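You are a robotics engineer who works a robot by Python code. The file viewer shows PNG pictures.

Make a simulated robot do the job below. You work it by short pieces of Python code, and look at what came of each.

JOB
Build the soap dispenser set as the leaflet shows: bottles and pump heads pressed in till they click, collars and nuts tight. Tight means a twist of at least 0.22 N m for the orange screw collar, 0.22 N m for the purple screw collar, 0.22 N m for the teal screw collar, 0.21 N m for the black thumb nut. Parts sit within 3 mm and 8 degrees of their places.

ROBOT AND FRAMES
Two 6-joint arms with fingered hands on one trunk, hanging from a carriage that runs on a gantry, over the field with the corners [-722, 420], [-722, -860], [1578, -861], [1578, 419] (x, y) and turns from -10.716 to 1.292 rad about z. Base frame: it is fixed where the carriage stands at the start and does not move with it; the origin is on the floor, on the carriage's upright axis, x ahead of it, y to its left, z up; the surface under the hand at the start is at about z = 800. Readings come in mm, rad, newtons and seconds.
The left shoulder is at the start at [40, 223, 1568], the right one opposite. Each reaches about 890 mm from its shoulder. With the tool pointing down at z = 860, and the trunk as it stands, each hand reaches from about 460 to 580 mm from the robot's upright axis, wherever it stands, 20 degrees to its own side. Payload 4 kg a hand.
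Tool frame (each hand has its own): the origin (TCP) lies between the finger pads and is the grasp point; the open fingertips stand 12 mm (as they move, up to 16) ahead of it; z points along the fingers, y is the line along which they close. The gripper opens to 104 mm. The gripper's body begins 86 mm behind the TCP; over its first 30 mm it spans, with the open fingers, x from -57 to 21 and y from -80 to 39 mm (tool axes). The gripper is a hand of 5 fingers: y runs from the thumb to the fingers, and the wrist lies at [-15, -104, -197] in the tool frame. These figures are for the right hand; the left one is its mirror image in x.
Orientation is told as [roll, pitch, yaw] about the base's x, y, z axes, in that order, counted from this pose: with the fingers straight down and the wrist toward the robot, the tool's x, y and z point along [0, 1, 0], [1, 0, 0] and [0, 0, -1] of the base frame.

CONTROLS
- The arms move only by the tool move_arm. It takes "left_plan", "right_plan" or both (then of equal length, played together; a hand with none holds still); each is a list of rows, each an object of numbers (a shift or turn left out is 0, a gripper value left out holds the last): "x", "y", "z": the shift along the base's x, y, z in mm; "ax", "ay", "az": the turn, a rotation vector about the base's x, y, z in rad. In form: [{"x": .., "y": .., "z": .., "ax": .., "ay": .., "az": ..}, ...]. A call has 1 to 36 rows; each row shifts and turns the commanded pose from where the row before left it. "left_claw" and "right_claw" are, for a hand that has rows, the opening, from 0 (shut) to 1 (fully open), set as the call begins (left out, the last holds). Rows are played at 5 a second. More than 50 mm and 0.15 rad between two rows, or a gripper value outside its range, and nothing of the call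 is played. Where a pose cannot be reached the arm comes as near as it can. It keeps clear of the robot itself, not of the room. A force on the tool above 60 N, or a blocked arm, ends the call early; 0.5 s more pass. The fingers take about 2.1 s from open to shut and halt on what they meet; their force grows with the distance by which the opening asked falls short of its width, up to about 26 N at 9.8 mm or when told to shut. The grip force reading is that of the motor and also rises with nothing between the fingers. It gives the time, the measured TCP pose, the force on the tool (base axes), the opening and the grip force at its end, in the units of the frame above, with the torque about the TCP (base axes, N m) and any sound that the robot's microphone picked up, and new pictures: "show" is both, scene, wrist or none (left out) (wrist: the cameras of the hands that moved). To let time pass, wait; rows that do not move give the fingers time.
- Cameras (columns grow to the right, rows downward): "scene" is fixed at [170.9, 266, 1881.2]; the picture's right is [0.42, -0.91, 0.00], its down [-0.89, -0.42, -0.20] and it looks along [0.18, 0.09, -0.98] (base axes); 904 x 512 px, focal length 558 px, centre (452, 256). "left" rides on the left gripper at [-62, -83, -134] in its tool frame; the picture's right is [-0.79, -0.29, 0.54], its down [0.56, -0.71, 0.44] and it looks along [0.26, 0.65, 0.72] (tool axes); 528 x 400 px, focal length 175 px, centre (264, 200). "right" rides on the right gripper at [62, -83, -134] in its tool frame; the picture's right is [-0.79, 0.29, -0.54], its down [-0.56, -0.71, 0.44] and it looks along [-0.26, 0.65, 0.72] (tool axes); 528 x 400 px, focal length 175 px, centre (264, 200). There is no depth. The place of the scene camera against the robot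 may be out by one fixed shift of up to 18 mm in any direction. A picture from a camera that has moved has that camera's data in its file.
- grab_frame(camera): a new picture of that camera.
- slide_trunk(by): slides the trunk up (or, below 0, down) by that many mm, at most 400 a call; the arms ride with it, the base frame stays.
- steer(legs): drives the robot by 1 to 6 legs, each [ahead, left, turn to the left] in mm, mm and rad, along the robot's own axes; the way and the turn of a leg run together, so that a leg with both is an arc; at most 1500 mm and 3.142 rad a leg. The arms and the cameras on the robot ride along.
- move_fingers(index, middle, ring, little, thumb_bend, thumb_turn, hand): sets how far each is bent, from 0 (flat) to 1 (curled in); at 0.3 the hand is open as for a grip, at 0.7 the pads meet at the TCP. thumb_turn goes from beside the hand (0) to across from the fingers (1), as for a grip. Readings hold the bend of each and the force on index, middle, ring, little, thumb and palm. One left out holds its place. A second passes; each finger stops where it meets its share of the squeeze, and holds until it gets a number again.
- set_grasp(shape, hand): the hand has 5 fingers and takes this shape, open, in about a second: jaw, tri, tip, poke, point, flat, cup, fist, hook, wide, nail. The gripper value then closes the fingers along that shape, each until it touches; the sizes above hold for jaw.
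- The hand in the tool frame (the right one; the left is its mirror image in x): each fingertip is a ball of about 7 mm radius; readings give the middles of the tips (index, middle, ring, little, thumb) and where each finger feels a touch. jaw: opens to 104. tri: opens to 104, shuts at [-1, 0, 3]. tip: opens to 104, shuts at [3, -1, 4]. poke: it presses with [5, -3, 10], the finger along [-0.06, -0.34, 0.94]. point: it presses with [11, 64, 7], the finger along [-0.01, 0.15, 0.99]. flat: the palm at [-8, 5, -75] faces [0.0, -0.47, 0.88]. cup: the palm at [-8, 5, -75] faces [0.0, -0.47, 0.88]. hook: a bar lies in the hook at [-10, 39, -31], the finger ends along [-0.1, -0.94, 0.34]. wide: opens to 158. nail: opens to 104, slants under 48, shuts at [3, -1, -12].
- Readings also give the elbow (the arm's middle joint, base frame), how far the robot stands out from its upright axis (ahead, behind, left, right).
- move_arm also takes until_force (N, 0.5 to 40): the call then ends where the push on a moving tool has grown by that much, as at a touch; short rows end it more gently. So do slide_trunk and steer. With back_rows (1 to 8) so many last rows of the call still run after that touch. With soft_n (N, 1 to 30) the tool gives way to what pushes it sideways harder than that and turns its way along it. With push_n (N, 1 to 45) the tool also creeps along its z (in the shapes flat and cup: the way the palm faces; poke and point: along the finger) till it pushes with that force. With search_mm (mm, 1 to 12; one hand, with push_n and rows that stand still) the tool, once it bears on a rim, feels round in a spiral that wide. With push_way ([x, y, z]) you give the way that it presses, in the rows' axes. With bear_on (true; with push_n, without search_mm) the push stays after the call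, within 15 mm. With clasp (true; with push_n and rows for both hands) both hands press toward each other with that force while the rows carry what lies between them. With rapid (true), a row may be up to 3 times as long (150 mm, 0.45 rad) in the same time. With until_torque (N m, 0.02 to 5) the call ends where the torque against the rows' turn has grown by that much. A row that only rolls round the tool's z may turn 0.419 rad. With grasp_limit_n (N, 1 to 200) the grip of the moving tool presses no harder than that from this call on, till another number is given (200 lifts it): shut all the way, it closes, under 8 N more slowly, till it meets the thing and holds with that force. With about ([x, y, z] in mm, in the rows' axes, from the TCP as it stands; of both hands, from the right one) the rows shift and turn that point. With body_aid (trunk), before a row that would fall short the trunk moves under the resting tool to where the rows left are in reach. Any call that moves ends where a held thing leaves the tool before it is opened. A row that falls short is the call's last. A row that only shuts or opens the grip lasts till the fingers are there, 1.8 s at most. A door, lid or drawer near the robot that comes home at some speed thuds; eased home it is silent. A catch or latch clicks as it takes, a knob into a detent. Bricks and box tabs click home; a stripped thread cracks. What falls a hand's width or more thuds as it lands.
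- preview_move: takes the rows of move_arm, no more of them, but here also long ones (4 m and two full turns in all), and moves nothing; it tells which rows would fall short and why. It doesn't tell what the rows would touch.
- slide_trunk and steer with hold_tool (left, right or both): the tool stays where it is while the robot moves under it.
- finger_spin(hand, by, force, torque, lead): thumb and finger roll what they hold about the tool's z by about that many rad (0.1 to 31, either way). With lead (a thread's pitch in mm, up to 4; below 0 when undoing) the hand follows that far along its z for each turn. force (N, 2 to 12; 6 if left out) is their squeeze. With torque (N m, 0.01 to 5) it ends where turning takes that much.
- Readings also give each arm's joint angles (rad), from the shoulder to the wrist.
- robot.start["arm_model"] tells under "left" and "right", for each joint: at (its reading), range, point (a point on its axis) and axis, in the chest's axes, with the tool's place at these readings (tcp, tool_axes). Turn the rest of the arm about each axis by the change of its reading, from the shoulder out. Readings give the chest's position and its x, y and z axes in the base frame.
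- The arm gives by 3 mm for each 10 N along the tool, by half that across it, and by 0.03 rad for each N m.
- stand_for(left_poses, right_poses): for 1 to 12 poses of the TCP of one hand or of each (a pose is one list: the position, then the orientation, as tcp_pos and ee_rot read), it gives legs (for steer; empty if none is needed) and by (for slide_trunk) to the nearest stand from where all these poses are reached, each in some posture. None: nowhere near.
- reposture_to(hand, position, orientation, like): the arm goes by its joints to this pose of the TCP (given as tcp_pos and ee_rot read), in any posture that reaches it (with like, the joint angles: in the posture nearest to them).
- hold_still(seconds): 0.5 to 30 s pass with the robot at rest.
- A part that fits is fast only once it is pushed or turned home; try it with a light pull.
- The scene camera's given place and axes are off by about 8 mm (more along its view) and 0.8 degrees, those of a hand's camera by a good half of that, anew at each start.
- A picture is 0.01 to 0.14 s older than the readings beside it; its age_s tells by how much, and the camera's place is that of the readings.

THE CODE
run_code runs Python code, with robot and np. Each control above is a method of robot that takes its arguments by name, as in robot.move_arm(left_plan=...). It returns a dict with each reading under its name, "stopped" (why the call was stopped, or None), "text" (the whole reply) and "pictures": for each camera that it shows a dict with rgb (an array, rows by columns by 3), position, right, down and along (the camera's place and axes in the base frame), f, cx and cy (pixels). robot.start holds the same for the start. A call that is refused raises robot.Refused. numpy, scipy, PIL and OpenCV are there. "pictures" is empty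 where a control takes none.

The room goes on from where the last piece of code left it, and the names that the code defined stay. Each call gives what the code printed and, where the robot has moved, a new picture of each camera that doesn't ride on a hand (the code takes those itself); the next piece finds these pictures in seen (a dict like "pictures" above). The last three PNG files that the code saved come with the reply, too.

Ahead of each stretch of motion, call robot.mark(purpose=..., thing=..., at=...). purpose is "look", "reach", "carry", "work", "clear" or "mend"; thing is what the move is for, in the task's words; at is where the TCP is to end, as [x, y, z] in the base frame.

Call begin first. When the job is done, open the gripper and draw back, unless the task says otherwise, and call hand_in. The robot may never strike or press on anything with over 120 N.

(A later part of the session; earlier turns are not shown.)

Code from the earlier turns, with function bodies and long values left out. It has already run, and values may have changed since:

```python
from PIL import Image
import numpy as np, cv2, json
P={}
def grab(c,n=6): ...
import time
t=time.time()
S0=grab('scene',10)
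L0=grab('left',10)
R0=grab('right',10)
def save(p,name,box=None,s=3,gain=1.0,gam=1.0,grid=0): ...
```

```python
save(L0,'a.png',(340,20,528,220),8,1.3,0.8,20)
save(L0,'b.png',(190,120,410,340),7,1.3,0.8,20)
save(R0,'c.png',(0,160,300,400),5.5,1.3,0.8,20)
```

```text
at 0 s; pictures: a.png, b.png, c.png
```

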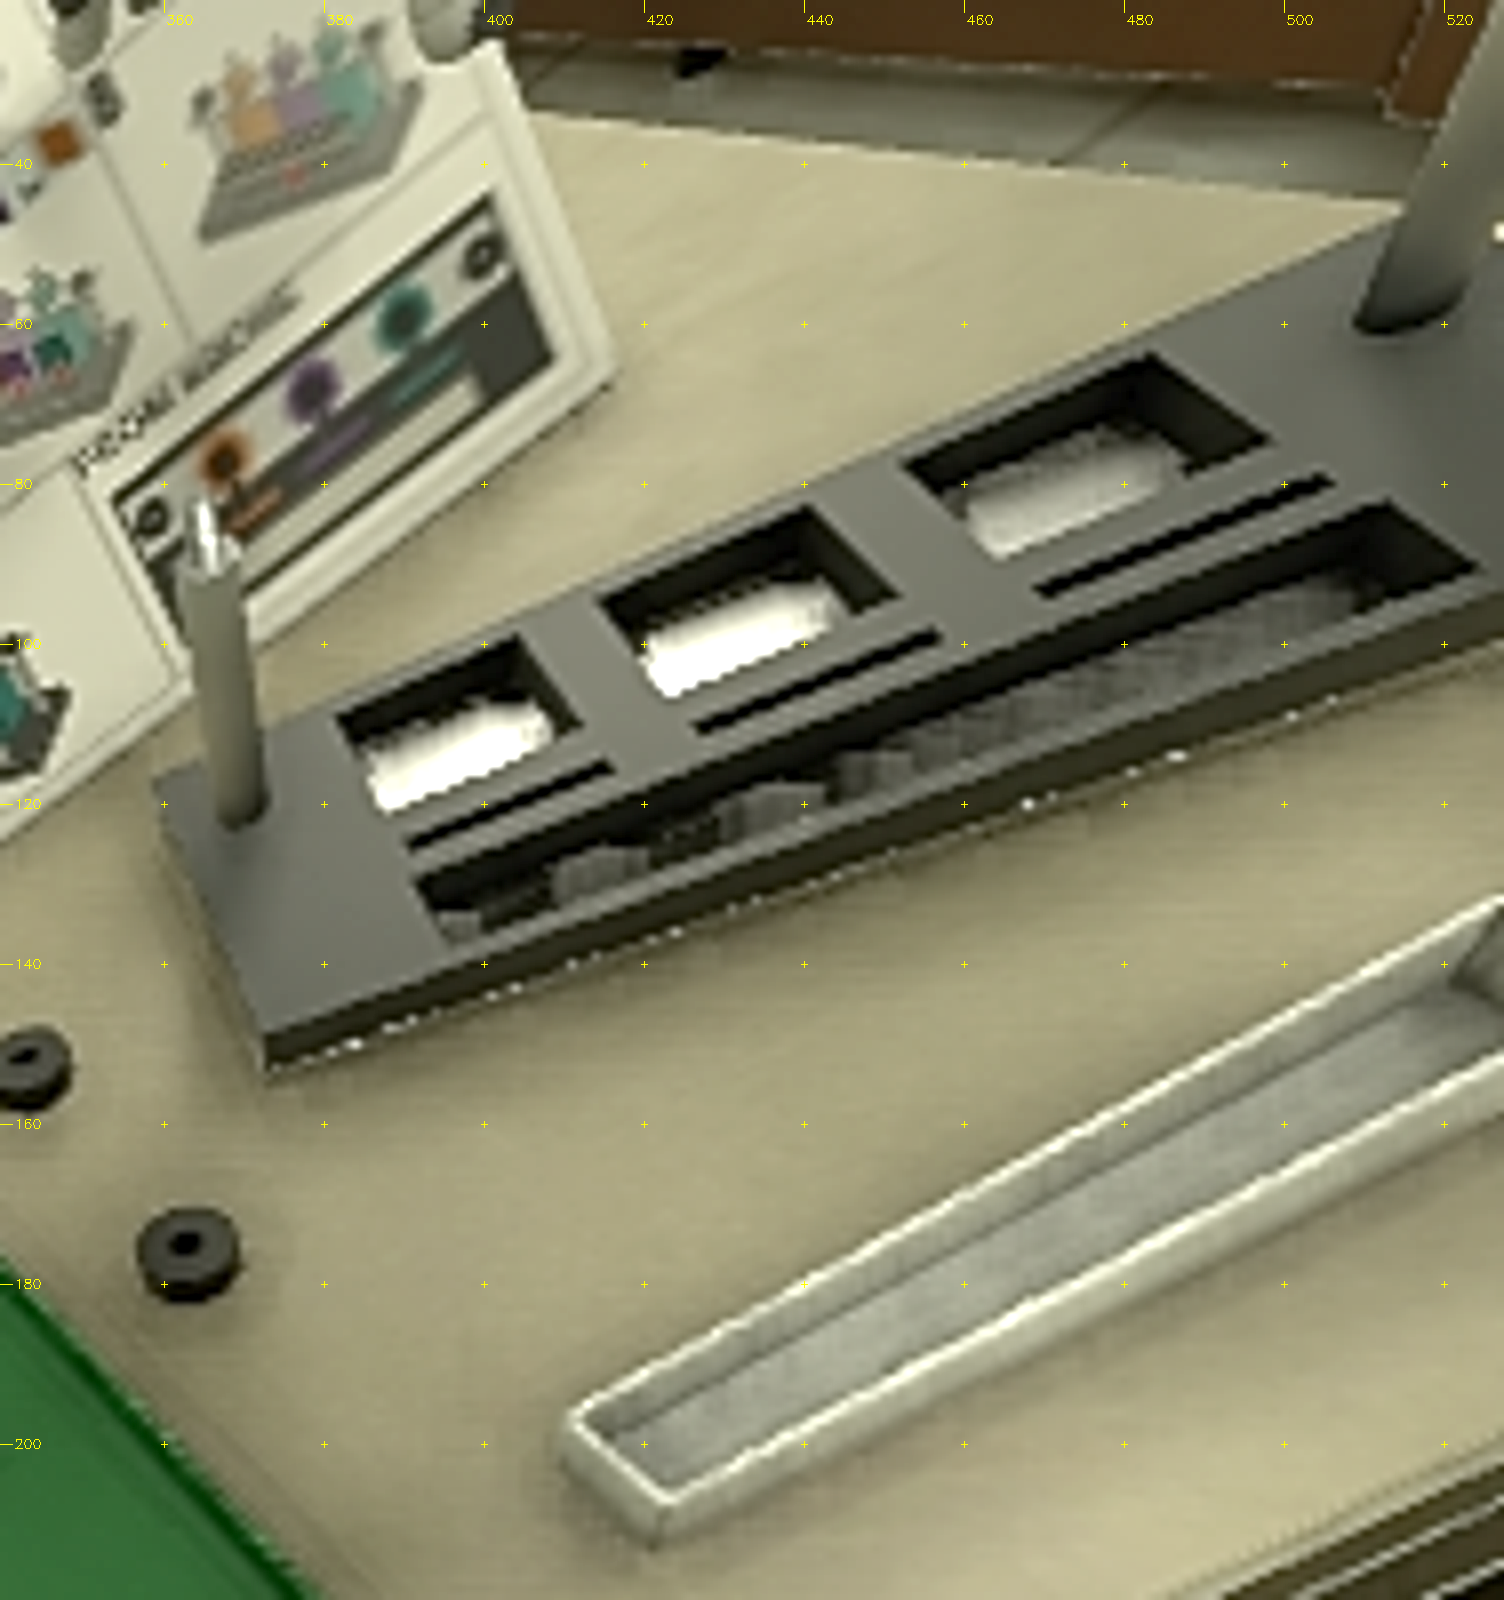

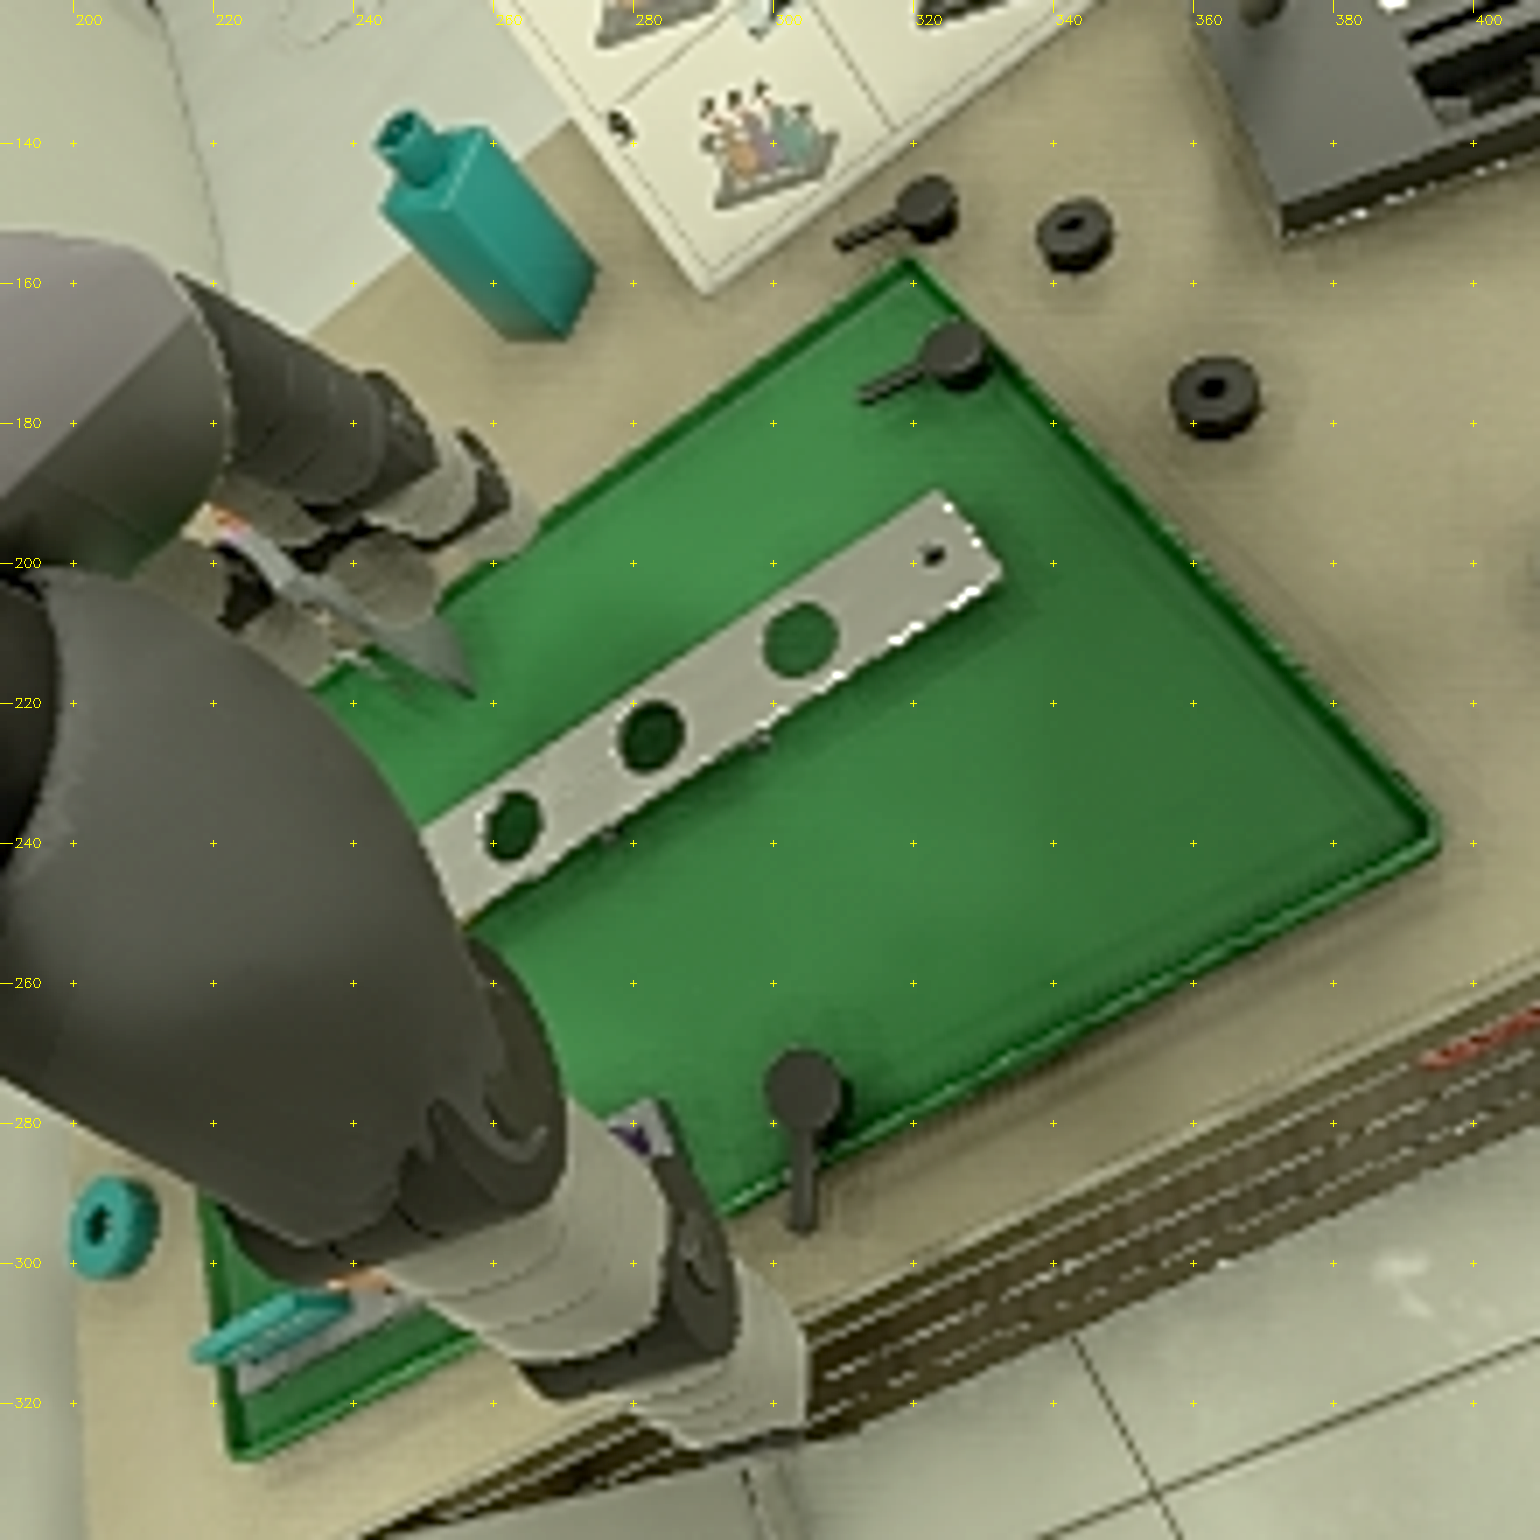

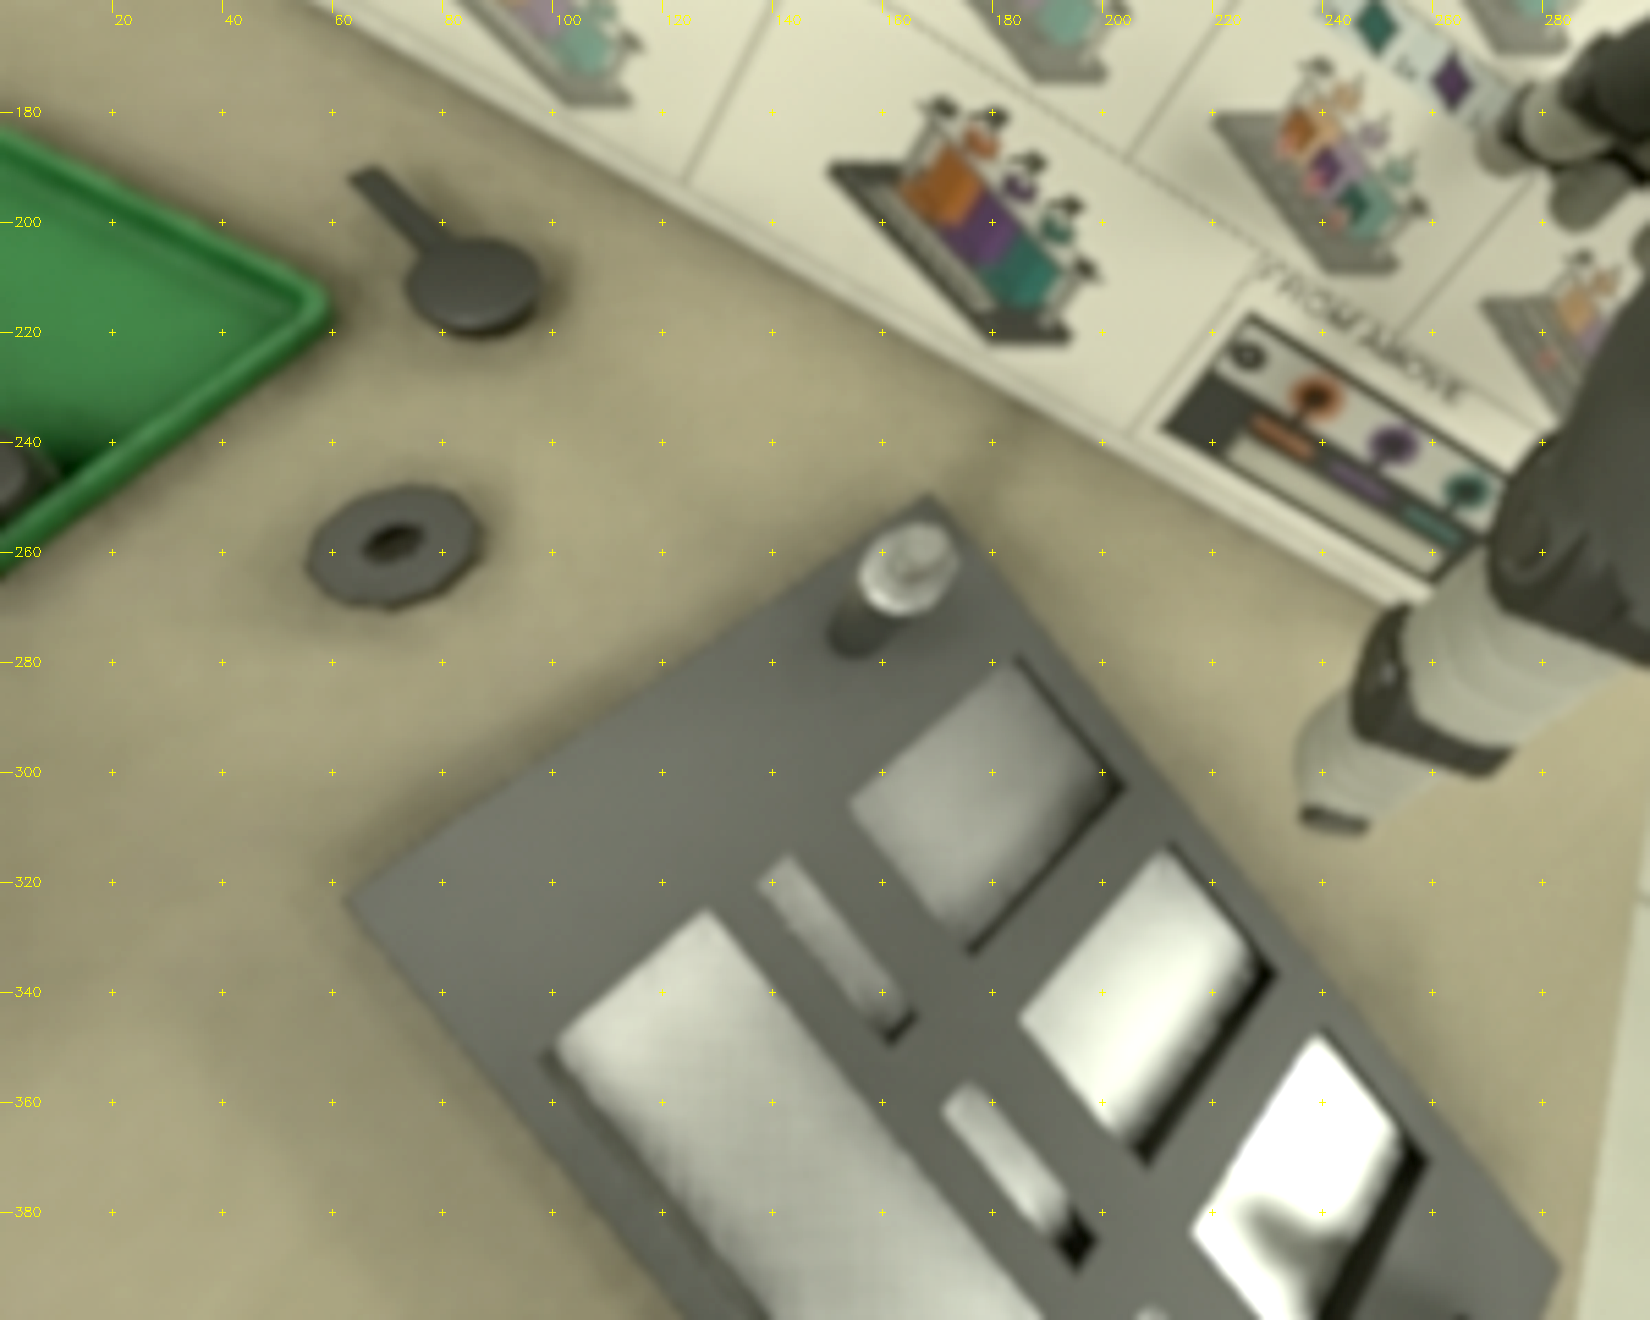

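```python
from scipy.optimize import least_squares
from scipy.spatial.transform import Rotation as Rot
np.set_printoptions(precision=2,suppress=True,linewidth=160)
def cv_(x0,y0,s): return lambda X,Y:(x0+X/s-.5,y0+Y/s-.5)
sa=cv_(240,30,7);sb=cv_(480,140,6);sc=cv_(340,20,6);la=cv_(340,20,8);lb=cv_(190,120,7);rc=cv_(0,160,5.5)
OBS={
'bFL':dict(S0=sb(463,545),L0=la(265,1037),R0=rc(345,903)),
'bBL':dict(S0=sb(735,291),L0=la(152,785),R0=rc(930,493)),
'p1BL':dict(S0=sb(825,417),L0=la(333,718),R0=rc(1017,652)),
'p1BR':dict(S0=sb(935,519),L0=la(520,634),R0=rc(1128,787)),
'p1FR':dict(S0=sb(838,615),L0=la(587,727),R0=rc(970,958)),
'p1FL':dict(S0=sb(728,515),L0=la(388,815),R0=rc(848,803)),
'p2BL':dict(S0=sb(977,561),L0=la(595,601),R0=rc(1169,840)),
'p2BR':dict(S0=sb(1091,667),L0=la(808,503),R0=rc(1279,973)),
'p2FR':dict(S0=sb(992,766),L0=la(902,597),R0=rc(1147,1168)),
'p2FL':dict(S0=sb(877,662),L0=la(670,700),R0=rc(1017,1020)),
'p3BL':dict(S0=sb(1134,708),L0=la(899,465),R0=rc(1322,1027)),
'p3BR':dict(S0=sb(1250,817),L0=la(1152,350),R0=rc(1431,1160)),
'p3FR':dict(S0=sb(1150,919),L0=la(1273,438)),
'p3FL':dict(S0=sb(1033,810),L0=la(1001,561),R0=rc(1190,1231)),
'tBL':dict(S0=sb(654,572),L0=la(412,882),R0=rc(706,908)),
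'tBR':dict(S0=sb(1090,992),L0=la(1388,499)),
'tFR':dict(S0=sb(1030,1057),L0=la(1482,567)),
'tFL':dict(S0=sb(592,634),L0=la(450,947),R0=rc(537,1057)),
'nut1':dict(S0=sb(401,347),L0=la(22,1055),R0=rc(393,543)),
'nut2':dict(S0=sb(264,588),L0=la(185,1243)),
'head1':dict(S0=sb(379,161),L0=lb(926,201),R0=rc(473,283)),
'head2':dict(S0=sb(202,319),L0=lb(951,349)),
'plR':dict(S0=sc(814,1166),L0=lb(934,555)),
'pl3':dict(S0=sc(657,1096),L0=lb(800,640)),
'pl2':dict(S0=sc(473,1013),L0=lb(651,737)),
'pl1':dict(S0=sc(290,931),L0=lb(512,826)),
'plc1':dict(S0=sc(884,1129),L0=lb(939,490)),
'plc2':dict(S0=sc(831,1245),L0=lb(1003,571)),
'colT':dict(S0=sa(206,835),L0=lb(98,1226)),
'botT':dict(S0=sc(947,216),L0=lb(401,133),R0=(38/3-.5,46/3-.5)),
'lfBL':dict(S0=sc(1008,665),L0=lb(706,295),R0=(150/3-.5,467/3-.5)),
'dr1':dict(S0=sb(212,897),L0=la(568,1418)),
'dr2':dict(S0=sb(177,975),L0=la(665,1503)),
'post1sh':dict(S0=sb(783,307),L0=la(210,560),R0=rc(905,570)),
'rackfoot':dict(S0=sc(385,745),L0=lb(474,697)),
}
PICS={'S0':S0,'L0':L0,'R0':R0}
for k,c in [('S0','scene'),('L0','left'),('R0','right')]: PICS[k]['cam']=c
CAL={c:np.zeros(6) for c in ['scene','left','right']}
def camRT(p,cal=None):
    cal=CAL if cal is None else cal
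    d=cal[p['cam']]
    R=np.array([p['right'],p['down'],p['along']]).T
    u,_,vt=np.linalg.svd(R);R=u@vt
    return R@Rot.from_rotvec(d[3:]).as_matrix(), np.array(p['position'])+R@d[:3]
def proj(p,X,cal=None):
    R,t=camRT(p,cal); q=(np.asarray(X,float)-t)@R
    return np.stack([p['cx']-.5+p['f']*q[...,0]/q[...,2],p['cy']-.5+p['f']*q[...,1]/q[...,2]],-1)
def ray(p,uv,cal=None):
    R,t=camRT(p,cal); d=R@np.array([(uv[0]-p['cx']+.5)/p['f'],(uv[1]-p['cy']+.5)/p['f'],1]); return t,d/np.linalg.norm(d)
def onz(p,uv,z):
    t,d=ray(p,uv); return t+d*(z-t[2])/d[2]
def tri(o):
    A=np.zeros((3,3));b=np.zeros(3)
    for k,uv in o.items():
        t,d=ray(PICS[k],uv);M=np.eye(3)-np.outer(d,d);A+=M;b+=M@t
    return np.linalg.solve(A,b)
names=list(OBS)
X0=np.array([tri(OBS[n]) for n in names])
flat=[i for i,n in enumerate(names) if n[0]=='b' and n!='botT' or n[:2] in('p1','p2','p3','tB','tF')]
def res(x):
    cal={'scene':x[0:6],'left':x[6:12],'right':x[12:18]}; X=x[18:].reshape(-1,3); r=[]
    for n,P_ in zip(names,X):
        for k,uv in OBS[n].items(): r+=list((proj(PICS[k],P_,cal)-uv)/0.4)
    r+=list(cal['scene']/[10,10,13,.009,.009,.009])
    for c in['left','right']: r+=list(cal[c]/[3,3,3,.006,.006,.006])
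    r+=list((X[flat,2]-X[flat,2].mean())/0.3)
    return np.array(r)
sol=least_squares(res,np.r_[np.zeros(18),X0.ravel()],loss='soft_l1',x_scale='jac')
x=sol.x; CAL={'scene':x[0:6],'left':x[6:12],'right':x[12:18]}
for c in CAL: print(c,CAL[c][:3],np.degrees(CAL[c][3:]))
PT=dict(zip(names,x[18:].reshape(-1,3)))
for n,a in zip(names,X0): print(n,a,PT[n],{k:np.round(proj(PICS[k],PT[n])-uv,1).tolist() for k,uv in OBS[n].items()})
```

```text
scene [ -6.78   6.91 -14.64] [ 0.09 -0.11 -0.11]
left [-1.33 -1.84  1.39] [ 0.26 -0.43  0.2 ]
right [-0.41  2.2  -0.22] [-0.13 -0.61 -0.23]
bFL [497.93 193.2  815.4 ] [494.08 195.7  822.4 ] {'S0': [0.9, -0.2], 'L0': [0.1, -0.1], 'R0': [-0.2, -0.0]}
bBL [619.57 146.   810.47] [611.58 150.7  822.44] {'S0': [-0.9, 0.0], 'L0': [0.3, -0.5], 'R0': [0.1, -0.1]}
p1BL [591.   100.83 813.35] [585.06 105.62 822.47] {'S0': [0.1, -0.3], 'L0': [0.1, 0.1], 'R0': [-0.0, 0.1]}
p1BR [572.49  54.08 814.65] [567.44  59.13 822.49] {'S0': [0.3, 0.1], 'L0': [-0.2, 0.2], 'R0': [-0.0, 0.0]}
p1FR [526.04  72.52 816.72] [521.59  76.63 822.54] {'S0': [-0.4, 0.9], 'L0': [-0.1, 0.2], 'R0': [0.4, -0.1]}
p1FL [544.77 118.07 812.41] [539.52 122.58 822.42] {'S0': [-0.3, -0.1], 'L0': [-0.0, -0.5], 'R0': [0.0, 0.1]}
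p2BL [564.97  36.5  815.15] [560.23  41.61 822.48] {'S0': [0.2, -0.0], 'L0': [-0.0, 0.1], 'R0': [-0.1, 0.0]}
p2BR [546.68  -9.58 817.1 ] [542.87  -4.71 822.49] {'S0': [0.1, -0.2], 'L0': [0.1, 0.3], 'R0': [0.0, 0.0]}
p2FR [500.82   8.13 817.36] [497.47  12.46 822.48] {'S0': [-0.0, 0.3], 'L0': [-0.1, -0.0], 'R0': [-0.0, -0.1]}
p2FL [518.1   54.45 814.63] [513.96  59.29 822.43] {'S0': [-0.1, 0.1], 'L0': [-0.1, -0.4], 'R0': [-0.0, -0.0]}
p3BL [539.28 -27.39 817.36] [535.69 -22.54 822.48] {'S0': [0.2, 0.1], 'L0': [0.1, 0.0], 'R0': [-0.2, -0.1]}
p3BR [520.96 -73.19 818.99] [518.15 -68.92 822.47] {'S0': [-0.0, -0.1], 'L0': [0.1, 0.1], 'R0': [0.0, 0.0]}
p3FR [475.54 -55.05 820.6 ] [473.47 -51.44 822.49] {'S0': [0.1, -0.3], 'L0': [0.2, 0.2]}
p3FL [492.77  -9.   817.34] [489.64  -4.52 822.45] {'S0': [-0.1, 0.2], 'L0': [-0.1, -0.2], 'R0': [0.1, 0.0]}
tBL [516.36 132.83 814.  ] [512.23 136.71 822.39] {'S0': [0.2, -0.4], 'L0': [-0.2, -0.2], 'R0': [-0.1, 0.3]}
tBR [444.62 -46.24 820.44] [442.35 -42.72 822.48] {'S0': [0.1, 0.1], 'L0': [-0.1, 0.0]}
tFR [417.38 -36.36 819.83] [415.02 -32.31 822.43] {'S0': [-0.1, -0.1], 'L0': [0.1, -0.1]}
tFL [486.66 144.29 817.61] [482.73 147.75 822.56] {'S0': [-0.4, 0.1], 'L0': [0.1, 0.4], 'R0': [0.2, -0.0]}
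nut1 [555.74 239.62 805.82] [550.48 242.13 813.03] {'S0': [0.1, -0.1], 'L0': [0.4, 0.1], 'R0': [-0.1, -0.1]}
nut2 [467.23 243.24 785.1 ] [454.64 250.66 812.32] {'S0': [-0.1, -0.1], 'L0': [0.2, 0.0]}
head1 [612.75 272.46 806.93] [606.59 274.94 815.06] {'S0': [0.0, 0.2], 'L0': [-0.1, 0.0], 'R0': [0.0, -0.1]}
head2 [544.2  301.56 791.16] [528.74 306.76 818.84] {'S0': [-0.0, -0.0], 'L0': [0.0, -0.0]}
plR [475.35 354.71 774.74] [456.97 357.57 815.34] {'S0': [0.0, 0.0], 'L0': [-0.1, 0.0]}
pl3 [475.33 415.81 774.66] [456.07 414.96 817.54] {'S0': [0.1, 0.0], 'L0': [-0.1, 0.1]}
pl2 [473.15 487.71 778.62] [456.31 483.75 816.51] {'S0': [0.0, 0.0], 'L0': [-0.0, 0.0]}
pl1 [468.05 556.15 789.79] [455.73 552.19 817.77] {'S0': [0.0, -0.0], 'L0': [-0.0, 0.0]}
plc1 [495.74 338.25 780.87] [478.31 341.98 816.69] {'S0': [-0.1, -0.1], 'L0': [0.1, -0.0]}
plc2 [451.9  337.67 776.68] [433.94 341.35 818.98] {'S0': [-0.2, -0.2], 'L0': [0.3, -0.1]}
colT [403.34 792.08 812.48] [401.85 798.58 816.32] {'S0': [-0.1, 0.1], 'L0': [0.0, -0.3]}
botT [728.95 437.18 929.51] [724.66 440.1  933.5 ] {'S0': [-0.1, 0.2], 'L0': [-0.5, -0.1], 'R0': [0.0, 0.0]}
lfBL [659.88 370.59 796.82] [654.02 372.81 803.62] {'S0': [0.3, -0.2], 'L0': [-0.2, 0.2], 'R0': [-0.1, 0.1]}
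dr1 [357.76 216.85 801.87] [350.32 224.42 823.52] {'S0': [0.0, 0.1], 'L0': [-0.1, -0.0]}
dr2 [329.18 217.35 802.67] [323.22 224.51 821.76] {'S0': [0.0, -0.1], 'L0': [0.1, 0.1]}
post1sh [578.92 140.7  909.9 ] [573.67 144.23 916.73] {'S0': [0.0, 0.2], 'L0': [-0.3, -0.0], 'R0': [0.0, 0.0]}
rackfoot [549.06 560.91 773.61] [535.45 557.63 800.14] {'S0': [-0.1, -0.0], 'L0': [0.1, -0.1]}
at 0 s; pictures: none, as the robot has not moved
```

```python
# leaflet plane from matched points
s5=cv_(490,0,5); f3=lambda X,Y:(X/3-.5,Y/3-.5)
LO={'BL':dict(S0=s5(93,657),L0=f3(872,487),R0=f3(150,467)),
 'TR':dict(S0=s5(1558,425)),
 'n2':dict(S0=s5(620,183),L0=f3(811,180),R0=f3(620,128)),
 'n3':dict(S0=s5(897,295),L0=f3(905,89),R0=f3(813,300)),
 'n5':dict(S0=s5(260,298),L0=f3(785,340),R0=f3(290,147)),
 'n9':dict(S0=s5(187,498),L0=f3(837,414),R0=f3(228,335)),
 'n7':dict(S0=s5(773,508),L0=f3(957,186),R0=f3(703,455)),
 'n6':dict(S0=s5(513,403),L0=f3(868,267),R0=f3(520,318))}
LP={k:tri(v) for k,v in LO.items() if len(v)>1}
for k in LP: print(k,LP[k])
A=np.array(list(LP.values()));c=A.mean(0);n=np.linalg.svd(A-c)[2][2]; n*=np.sign(n[2]);print(n,(A-c)@n)
ux=np.cross([0,0,1],n);ux/=np.linalg.norm(ux); ux*=-np.sign(ux[1]); uy=np.cross(n,ux); uy*=np.sign(uy[2])
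def rect(p,o,ux,uy,W,H,s):
    u,v=np.meshgrid(np.arange(0,W,1/s),np.arange(0,H,1/s))
    X=o+u[...,None]*ux+(H-v[...,None])*uy
    m=proj(p,X).astype(np.float32)
    return cv2.remap(p['rgb'],m[...,0],m[...,1],cv2.INTER_CUBIC)
t,d=ray(S0,LO['TR']['S0']);TR=t+d*((c-t)@n)/(d@n);print(TR,ux,uy)
LEAF=(LP['BL']-5*ux-5*uy,ux,uy)
W=(TR-LP['BL'])@ux+10;H=(TR-LP['BL'])@uy+10;print(W,H)
save(rect(S0,*LEAF,W,H,4),'a.png',None,1,1.25)
save(rect(R0,*LEAF,W,H,4),'b.png',None,1,1.25)
save(rect(L0,*LEAF,W,H,4),'c.png',None,1,1.15)
```

```text
BL [653.32 372.24 804.24]
n2 [ 786.44  256.49 1031.27]
n3 [ 785.7   155.18 1032.06]
n5 [740.25 357.97 956.03]
n9 [696.16 358.07 879.25]
n7 [740.95 156.26 957.38]
n6 [740.71 256.55 956.08]
[-0.86  0.    0.51] [-0.76 -1.07 -0.27  0.98  0.18  0.57  0.36]
[ 806.37  -47.5  1068.81] [-0. -1.  0.] [ 0.51 -0.    0.86]
429.3111939525396 316.23702189536124
at 0 s; pictures: a.png, b.png, c.png
```

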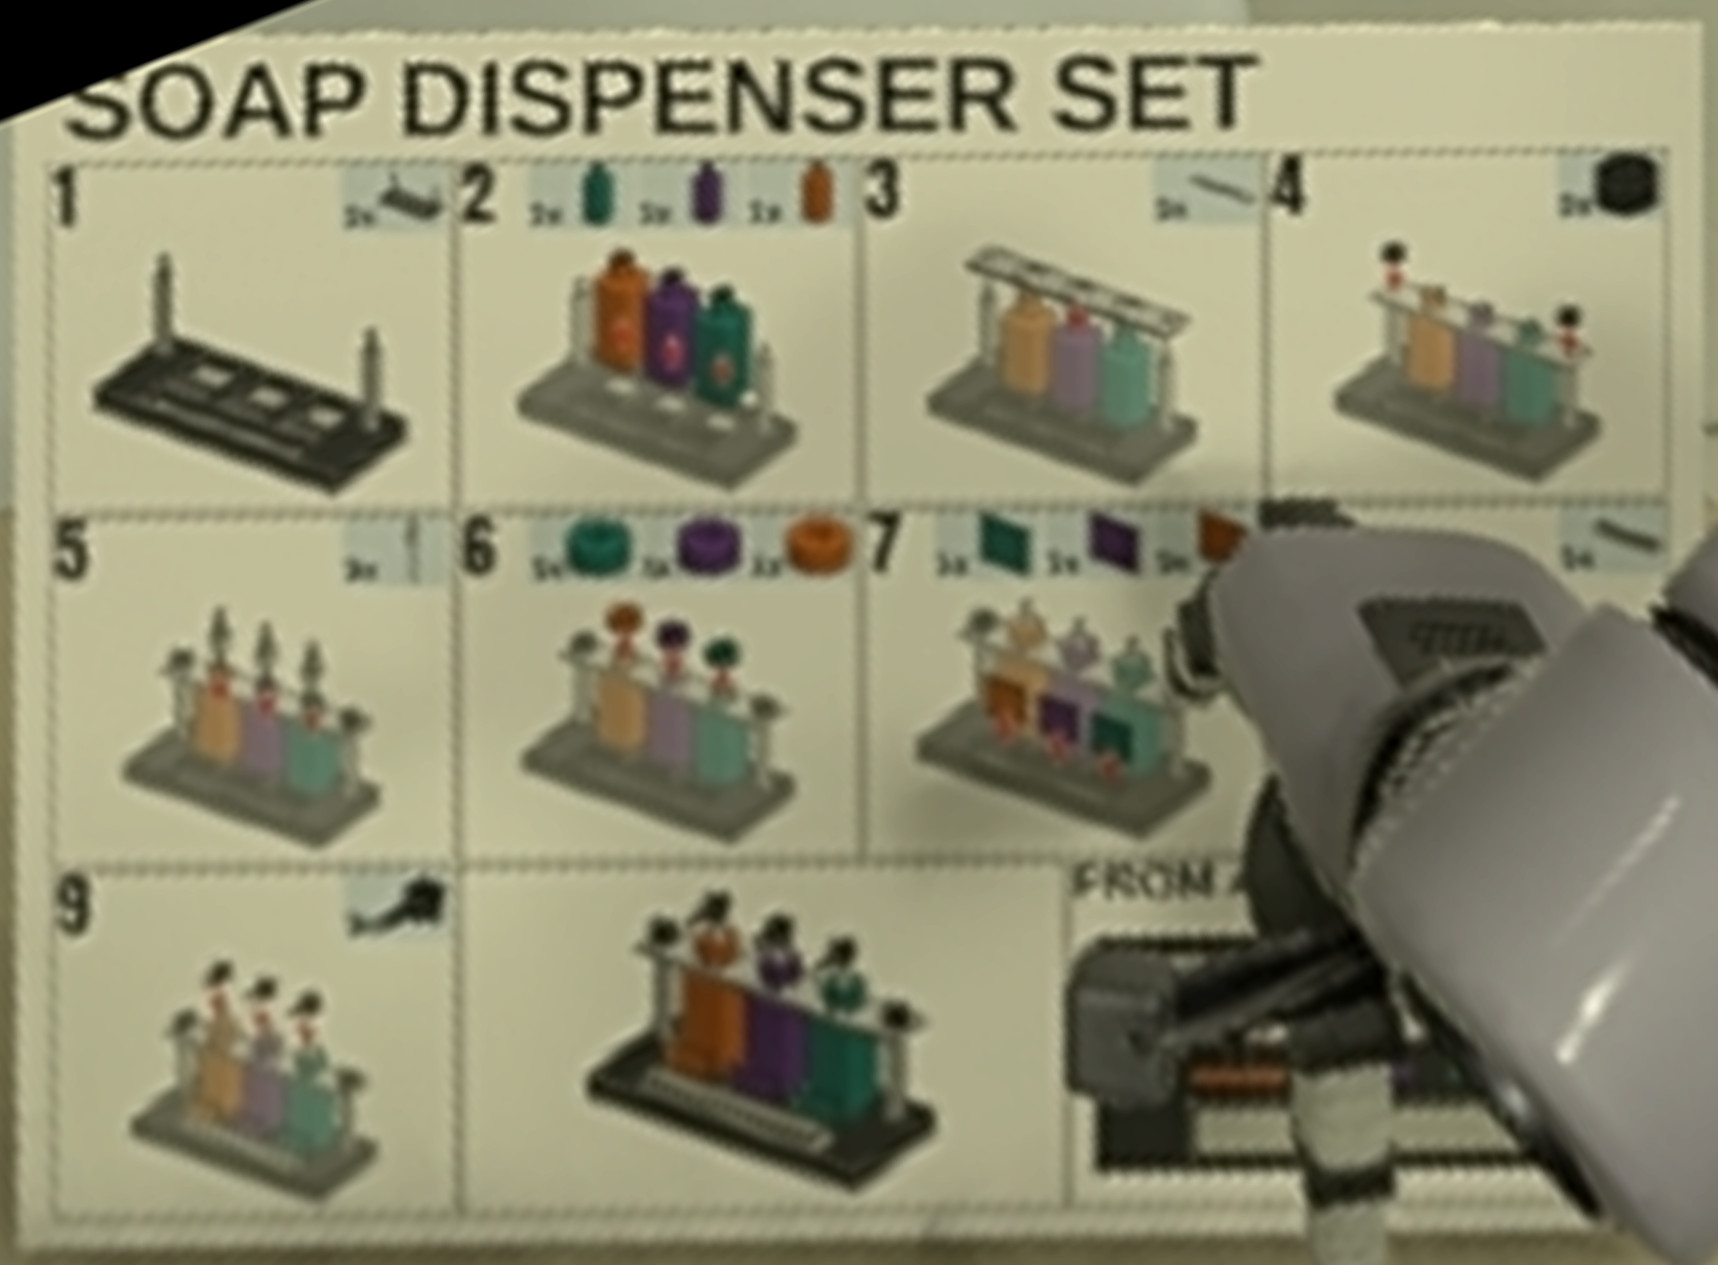

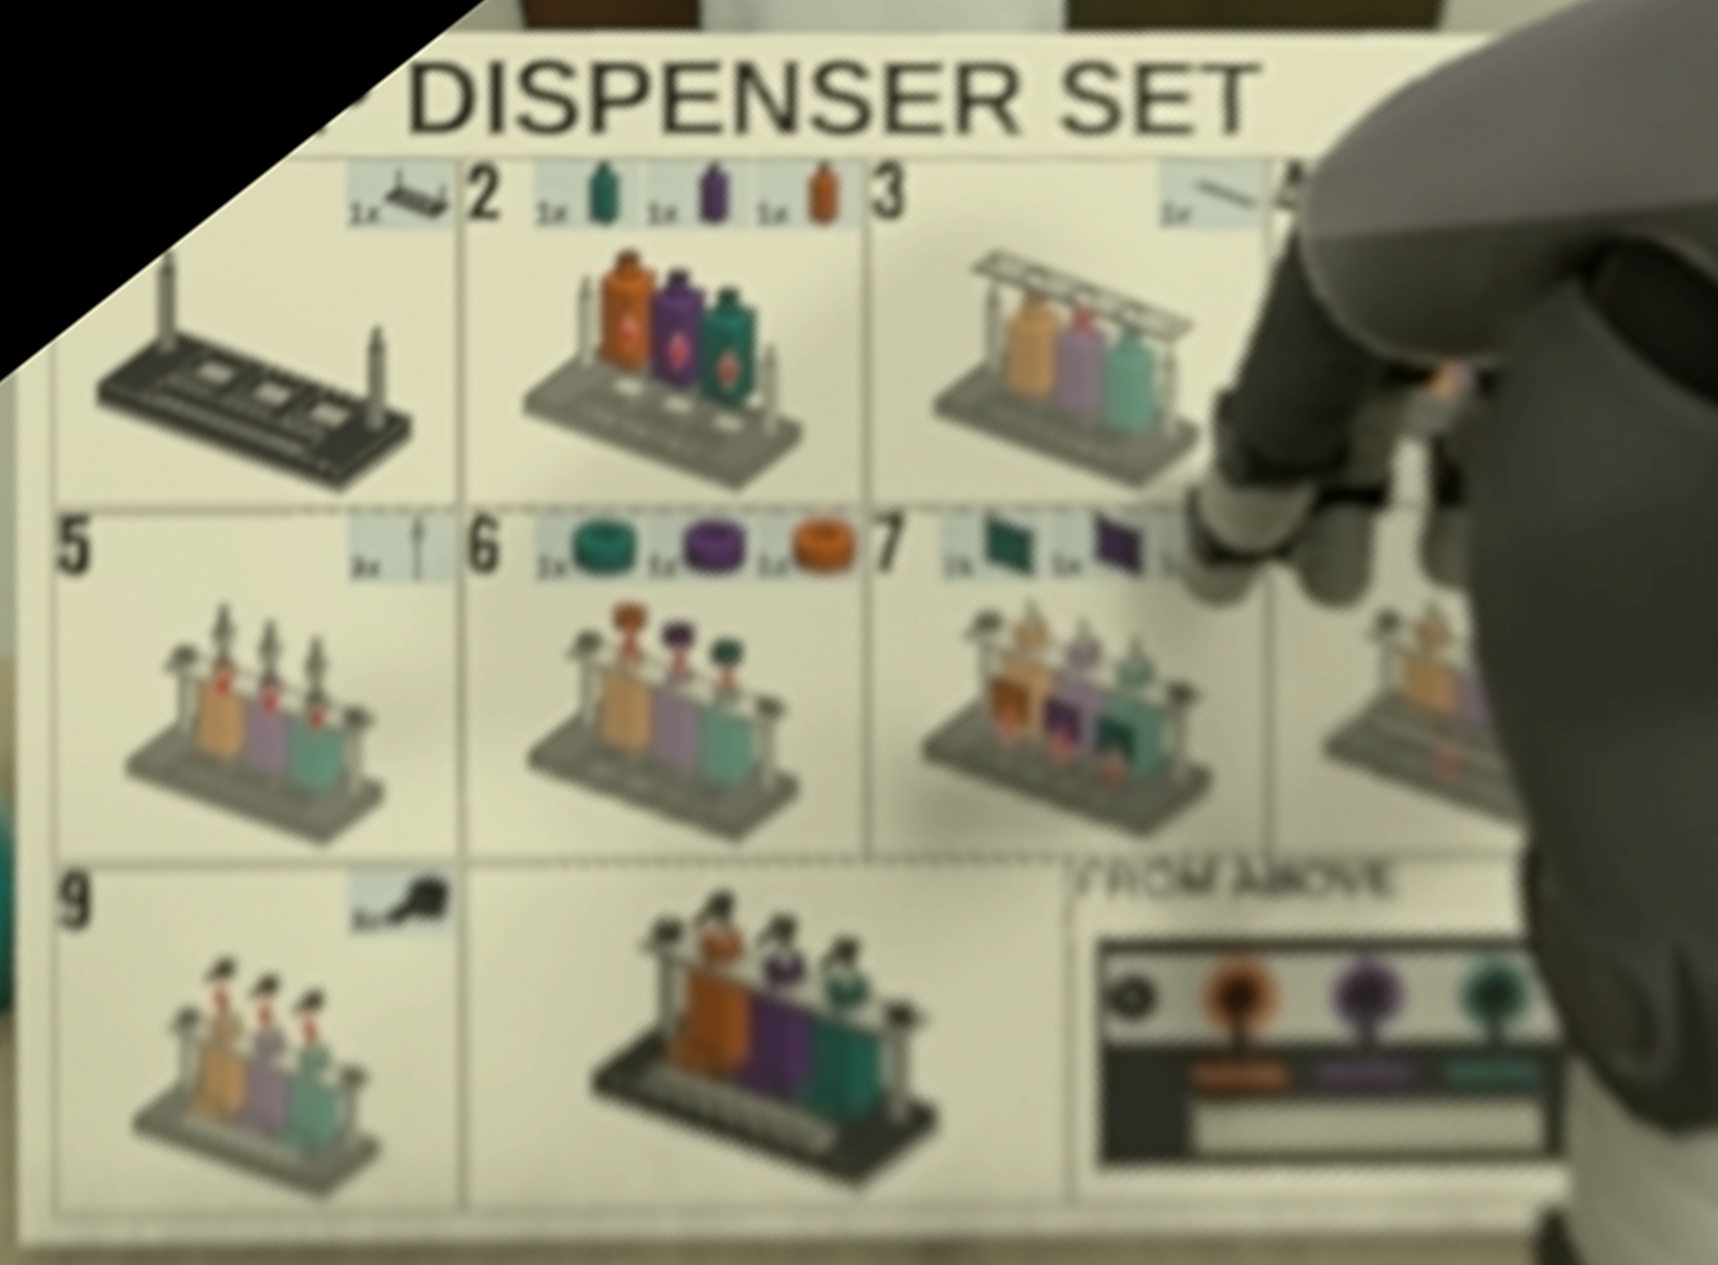

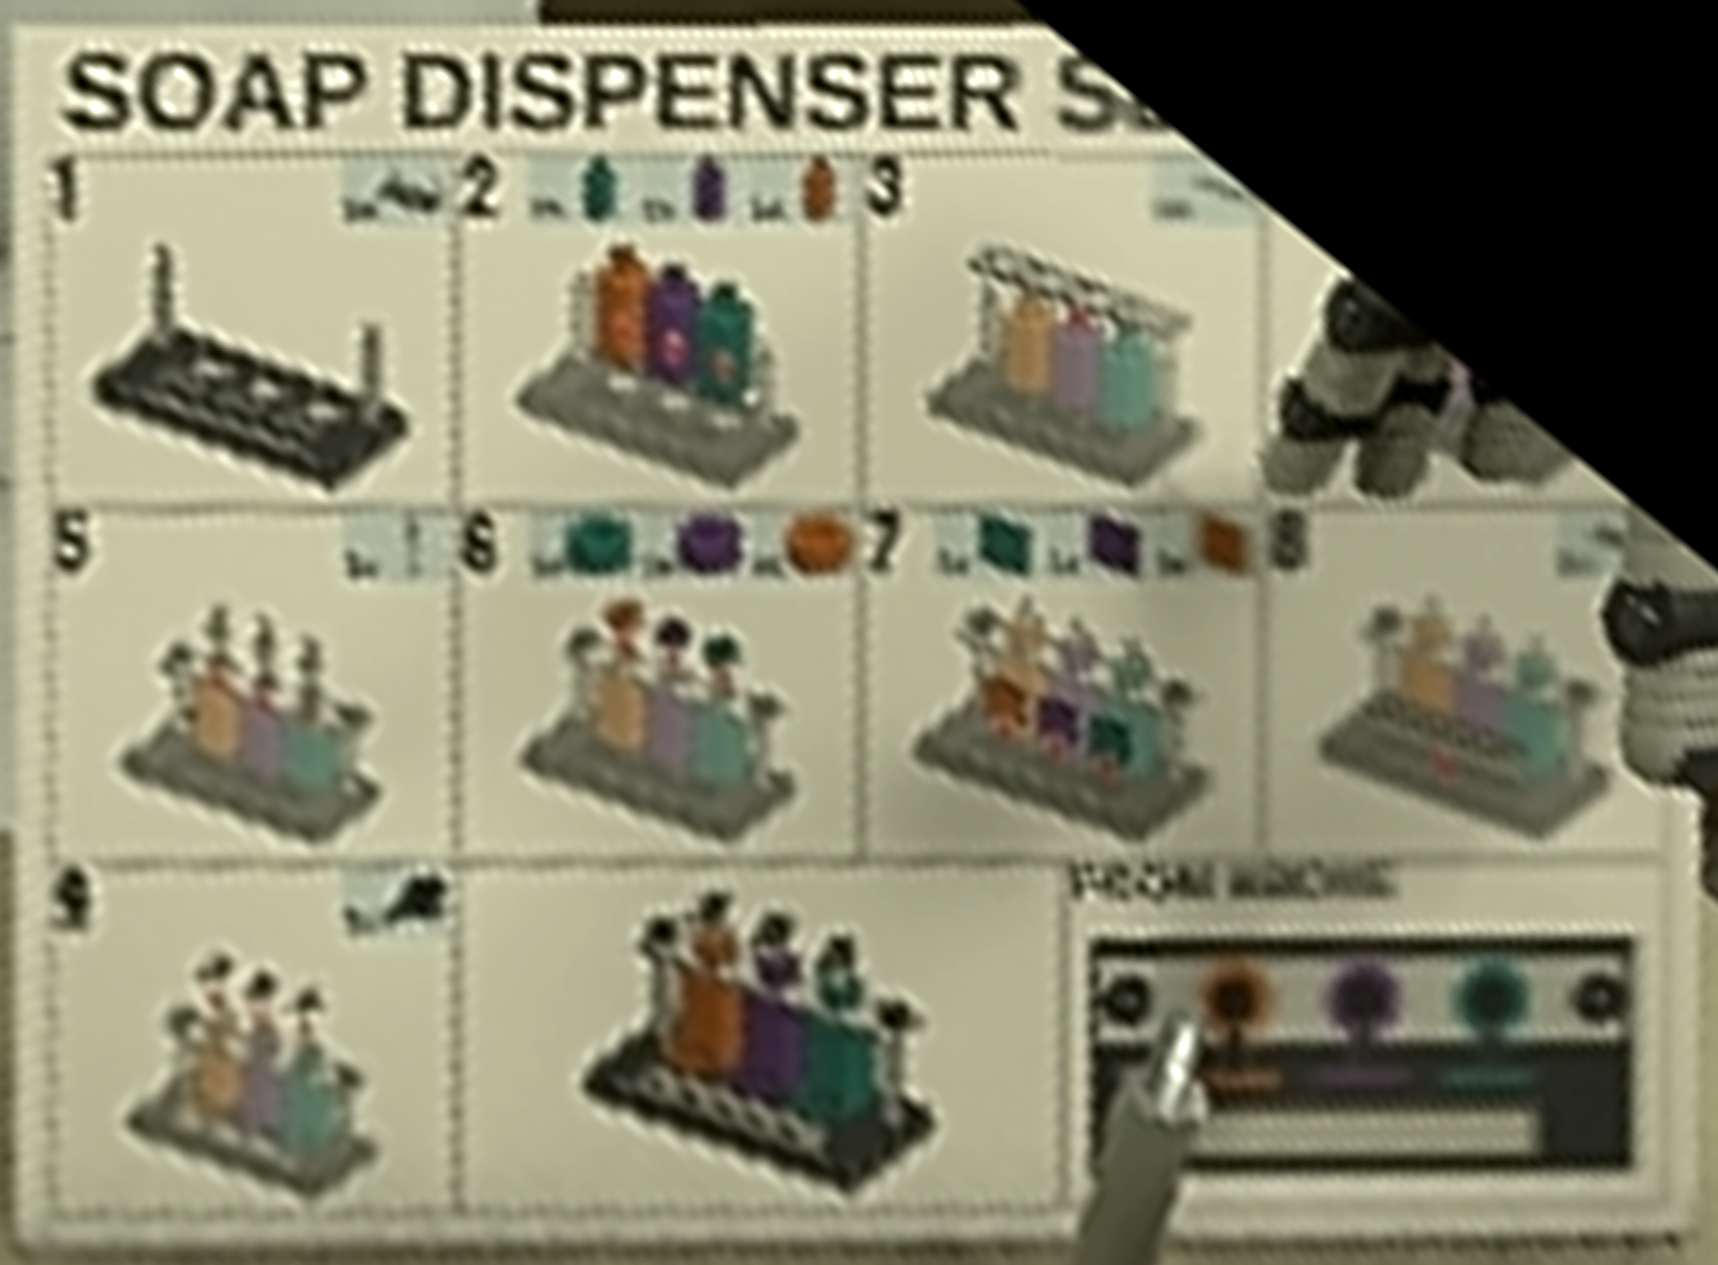

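```python
def vert(p,top,bot,zb):
    B=onz(p,bot,zb); t,d=ray(p,top); s=((B-t)[:2]@d[:2])/(d[:2]@d[:2]); return B,t+s*d
print('orange',vert(S0,sc(493,378),sc(510,532),800))
print('teal',vert(S0,sc(902,343),sc(876,503),800),vert(S0,sc(1029,305),sc(998,470),800))
print('purple',vert(S0,sa(560,703),sa(642,861),803),vert(S0,sa(712,652),sa(785,812),803))
print('rack',vert(S0,sa(1117,622),sa(1153,805),803))
print('post1',vert(S0,sb(783,307),sb(702,399),822.5),'post2',vert(S0,sb(1413,898),sb(1277,942),822.5))
for nm,pts,z in [('orange',[sc(357,345),sc(493,378),sc(531,255),sc(392,222)],913),
  ('teal',[sc(902,343),sc(1029,305),sc(983,185),sc(852,225)],913),
  ('purple',[sa(560,703),sa(712,652),sa(664,503),sa(505,565)],916),
  ('rack',[sa(552,372),sa(1117,622),sa(1186,497),sa(622,252)],905),
  ('plate',[sc(68,903),sc(831,1245),sc(884,1129),sc(130,787)],817),
  ('drip',[sb(177,975),sb(722,1235),sb(757,1155),sb(212,897)],822),
  ('base',[sb(463,545),sb(1132,1184),sb(735,291)],822.5)]:
    Q=np.array([onz(S0,u,z) for u in pts]); print(nm,Q[:,:2].tolist().__repr__()[:0],Q[:,:2].round(1).tolist(),'c',Q.mean(0),'sides',np.linalg.norm(Q-np.roll(Q,-1,0),axis=1))
print('mouths',onz(S0,sc(437,257),933),onz(S0,sc(947,216),933),onz(S0,sa(590,560),936))
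print('collars',onz(S0,sa(1132,180),817),onz(S0,sa(206,835),817),onz(S0,sa(457,952),820))
print('table',[onz(S0,u,800).round() for u in [(228,203),(680,411),(322,30),(536,50),(752,222),(415,0)]])
print('head3',onz(L0,lb(803,1086),819),onz(L0,lb(801,1232),819))
def ortho(p,z,x0,x1,y0,y1,s):
    y,x=np.meshgrid(np.arange(y1,y0,-1/s),np.arange(x1,x0,-1/s))
    m=proj(p,np.stack([x,y,np.full_like(x,z)],-1)).astype(np.float32)
    return cv2.remap(p['rgb'],m[...,0],m[...,1],cv2.INTER_CUBIC)
o=ortho(S0,805,150,900,-200,1000,1.4).copy()
for y in range(-200,1000,100):
    cv2.putText(o,str(y),(int((1000-y)*1.4),15),0,.5,(255,255,0),1)
    for x in range(200,900,100): cv2.drawMarker(o,(int((1000-y)*1.4),int((900-x)*1.4)),(255,255,0),0,8,1)
for x in range(200,900,100): cv2.putText(o,str(x),(2,int((900-x)*1.4)),0,.5,(255,255,0),1)
save(o,'a.png',None,1,1.2)
save(S0,'b.png',(0,0,452,512),3,1.2,1,40)
```

```text
orange (array([626.11, 552.94, 800.  ]), array([626.  , 553.12, 907.51]))
teal (array([691.09, 440.77, 800.  ]), array([691.69, 438.91, 910.07])) (array([720.97, 406.95, 800.  ]), array([720.86, 407.37, 910.75]))
purple (array([453.05, 684.06, 803.  ]), array([454.14, 683.29, 912.47])) (array([484.83, 652.8 , 803.  ]), array([484.56, 653.03, 912.63]))
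rack (array([533.38, 554.84, 803.  ]), array([533.84, 554.23, 925.6 ]))
post1 (array([572.83, 144.89, 822.5 ]), array([572.8 , 144.79, 919.62])) post2 (array([483.26, -91.07, 822.5 ]), array([483.67, -90.7 , 917.86]))
orange  [[615.2, 596.0], [623.4, 551.5], [667.5, 559.3], [658.9, 605.0]] c [641.26 577.94 913.  ] sides [45.16 44.76 46.47 44.62]
teal  [[690.1, 438.4], [719.6, 407.1], [752.1, 437.8], [721.1, 470.2]] c [720.73 438.37 913.  ] sides [43.03 44.77 44.83 44.43]
purple  [[453.1, 681.8], [483.4, 651.7], [516.4, 683.5], [482.0, 714.0]] c [483.74 682.75 916.  ] sides [42.75 45.79 45.9  43.29]
rack  [[541.9, 734.4], [541.8, 560.3], [582.9, 559.5], [582.4, 733.9]] c [562.26 647.02 905.  ] sides [174.06  41.09 174.32  40.44]
plate  [[432.8, 625.0], [434.3, 341.1], [478.1, 341.7], [478.9, 625.0]] c [456.04 483.21 817.  ] sides [283.96  43.88 283.29  46.15]
drip  [[322.9, 224.4], [321.0, 35.0], [349.0, 34.4], [350.8, 224.5]] c [335.94 129.58 822.  ] sides [189.44  28.03 190.08  27.89]
base  [[492.9, 197.2], [391.1, -76.3], [612.4, 149.1]] c [498.79  89.98 822.5 ] sides [291.84 315.94 128.74]
mouths [643.88 579.89 933.  ] [725.3  440.22 933.  ] [486.27 685.17 936.  ]
collars [707.26 646.24 817.  ] [402.03 798.12 817.  ] [400.75 713.14 820.  ]
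table [array([267., 825., 800.]), array([ 275., -153.,  800.]), array([697., 836., 800.]), array([851., 394., 800.]), array([ 684., -155.,  800.]), array([849., 684., 800.])]
head3 [317.71 484.13 819.  ] [281.97 503.32 819.  ]
at 0 s; pictures: a.png, b.png
```

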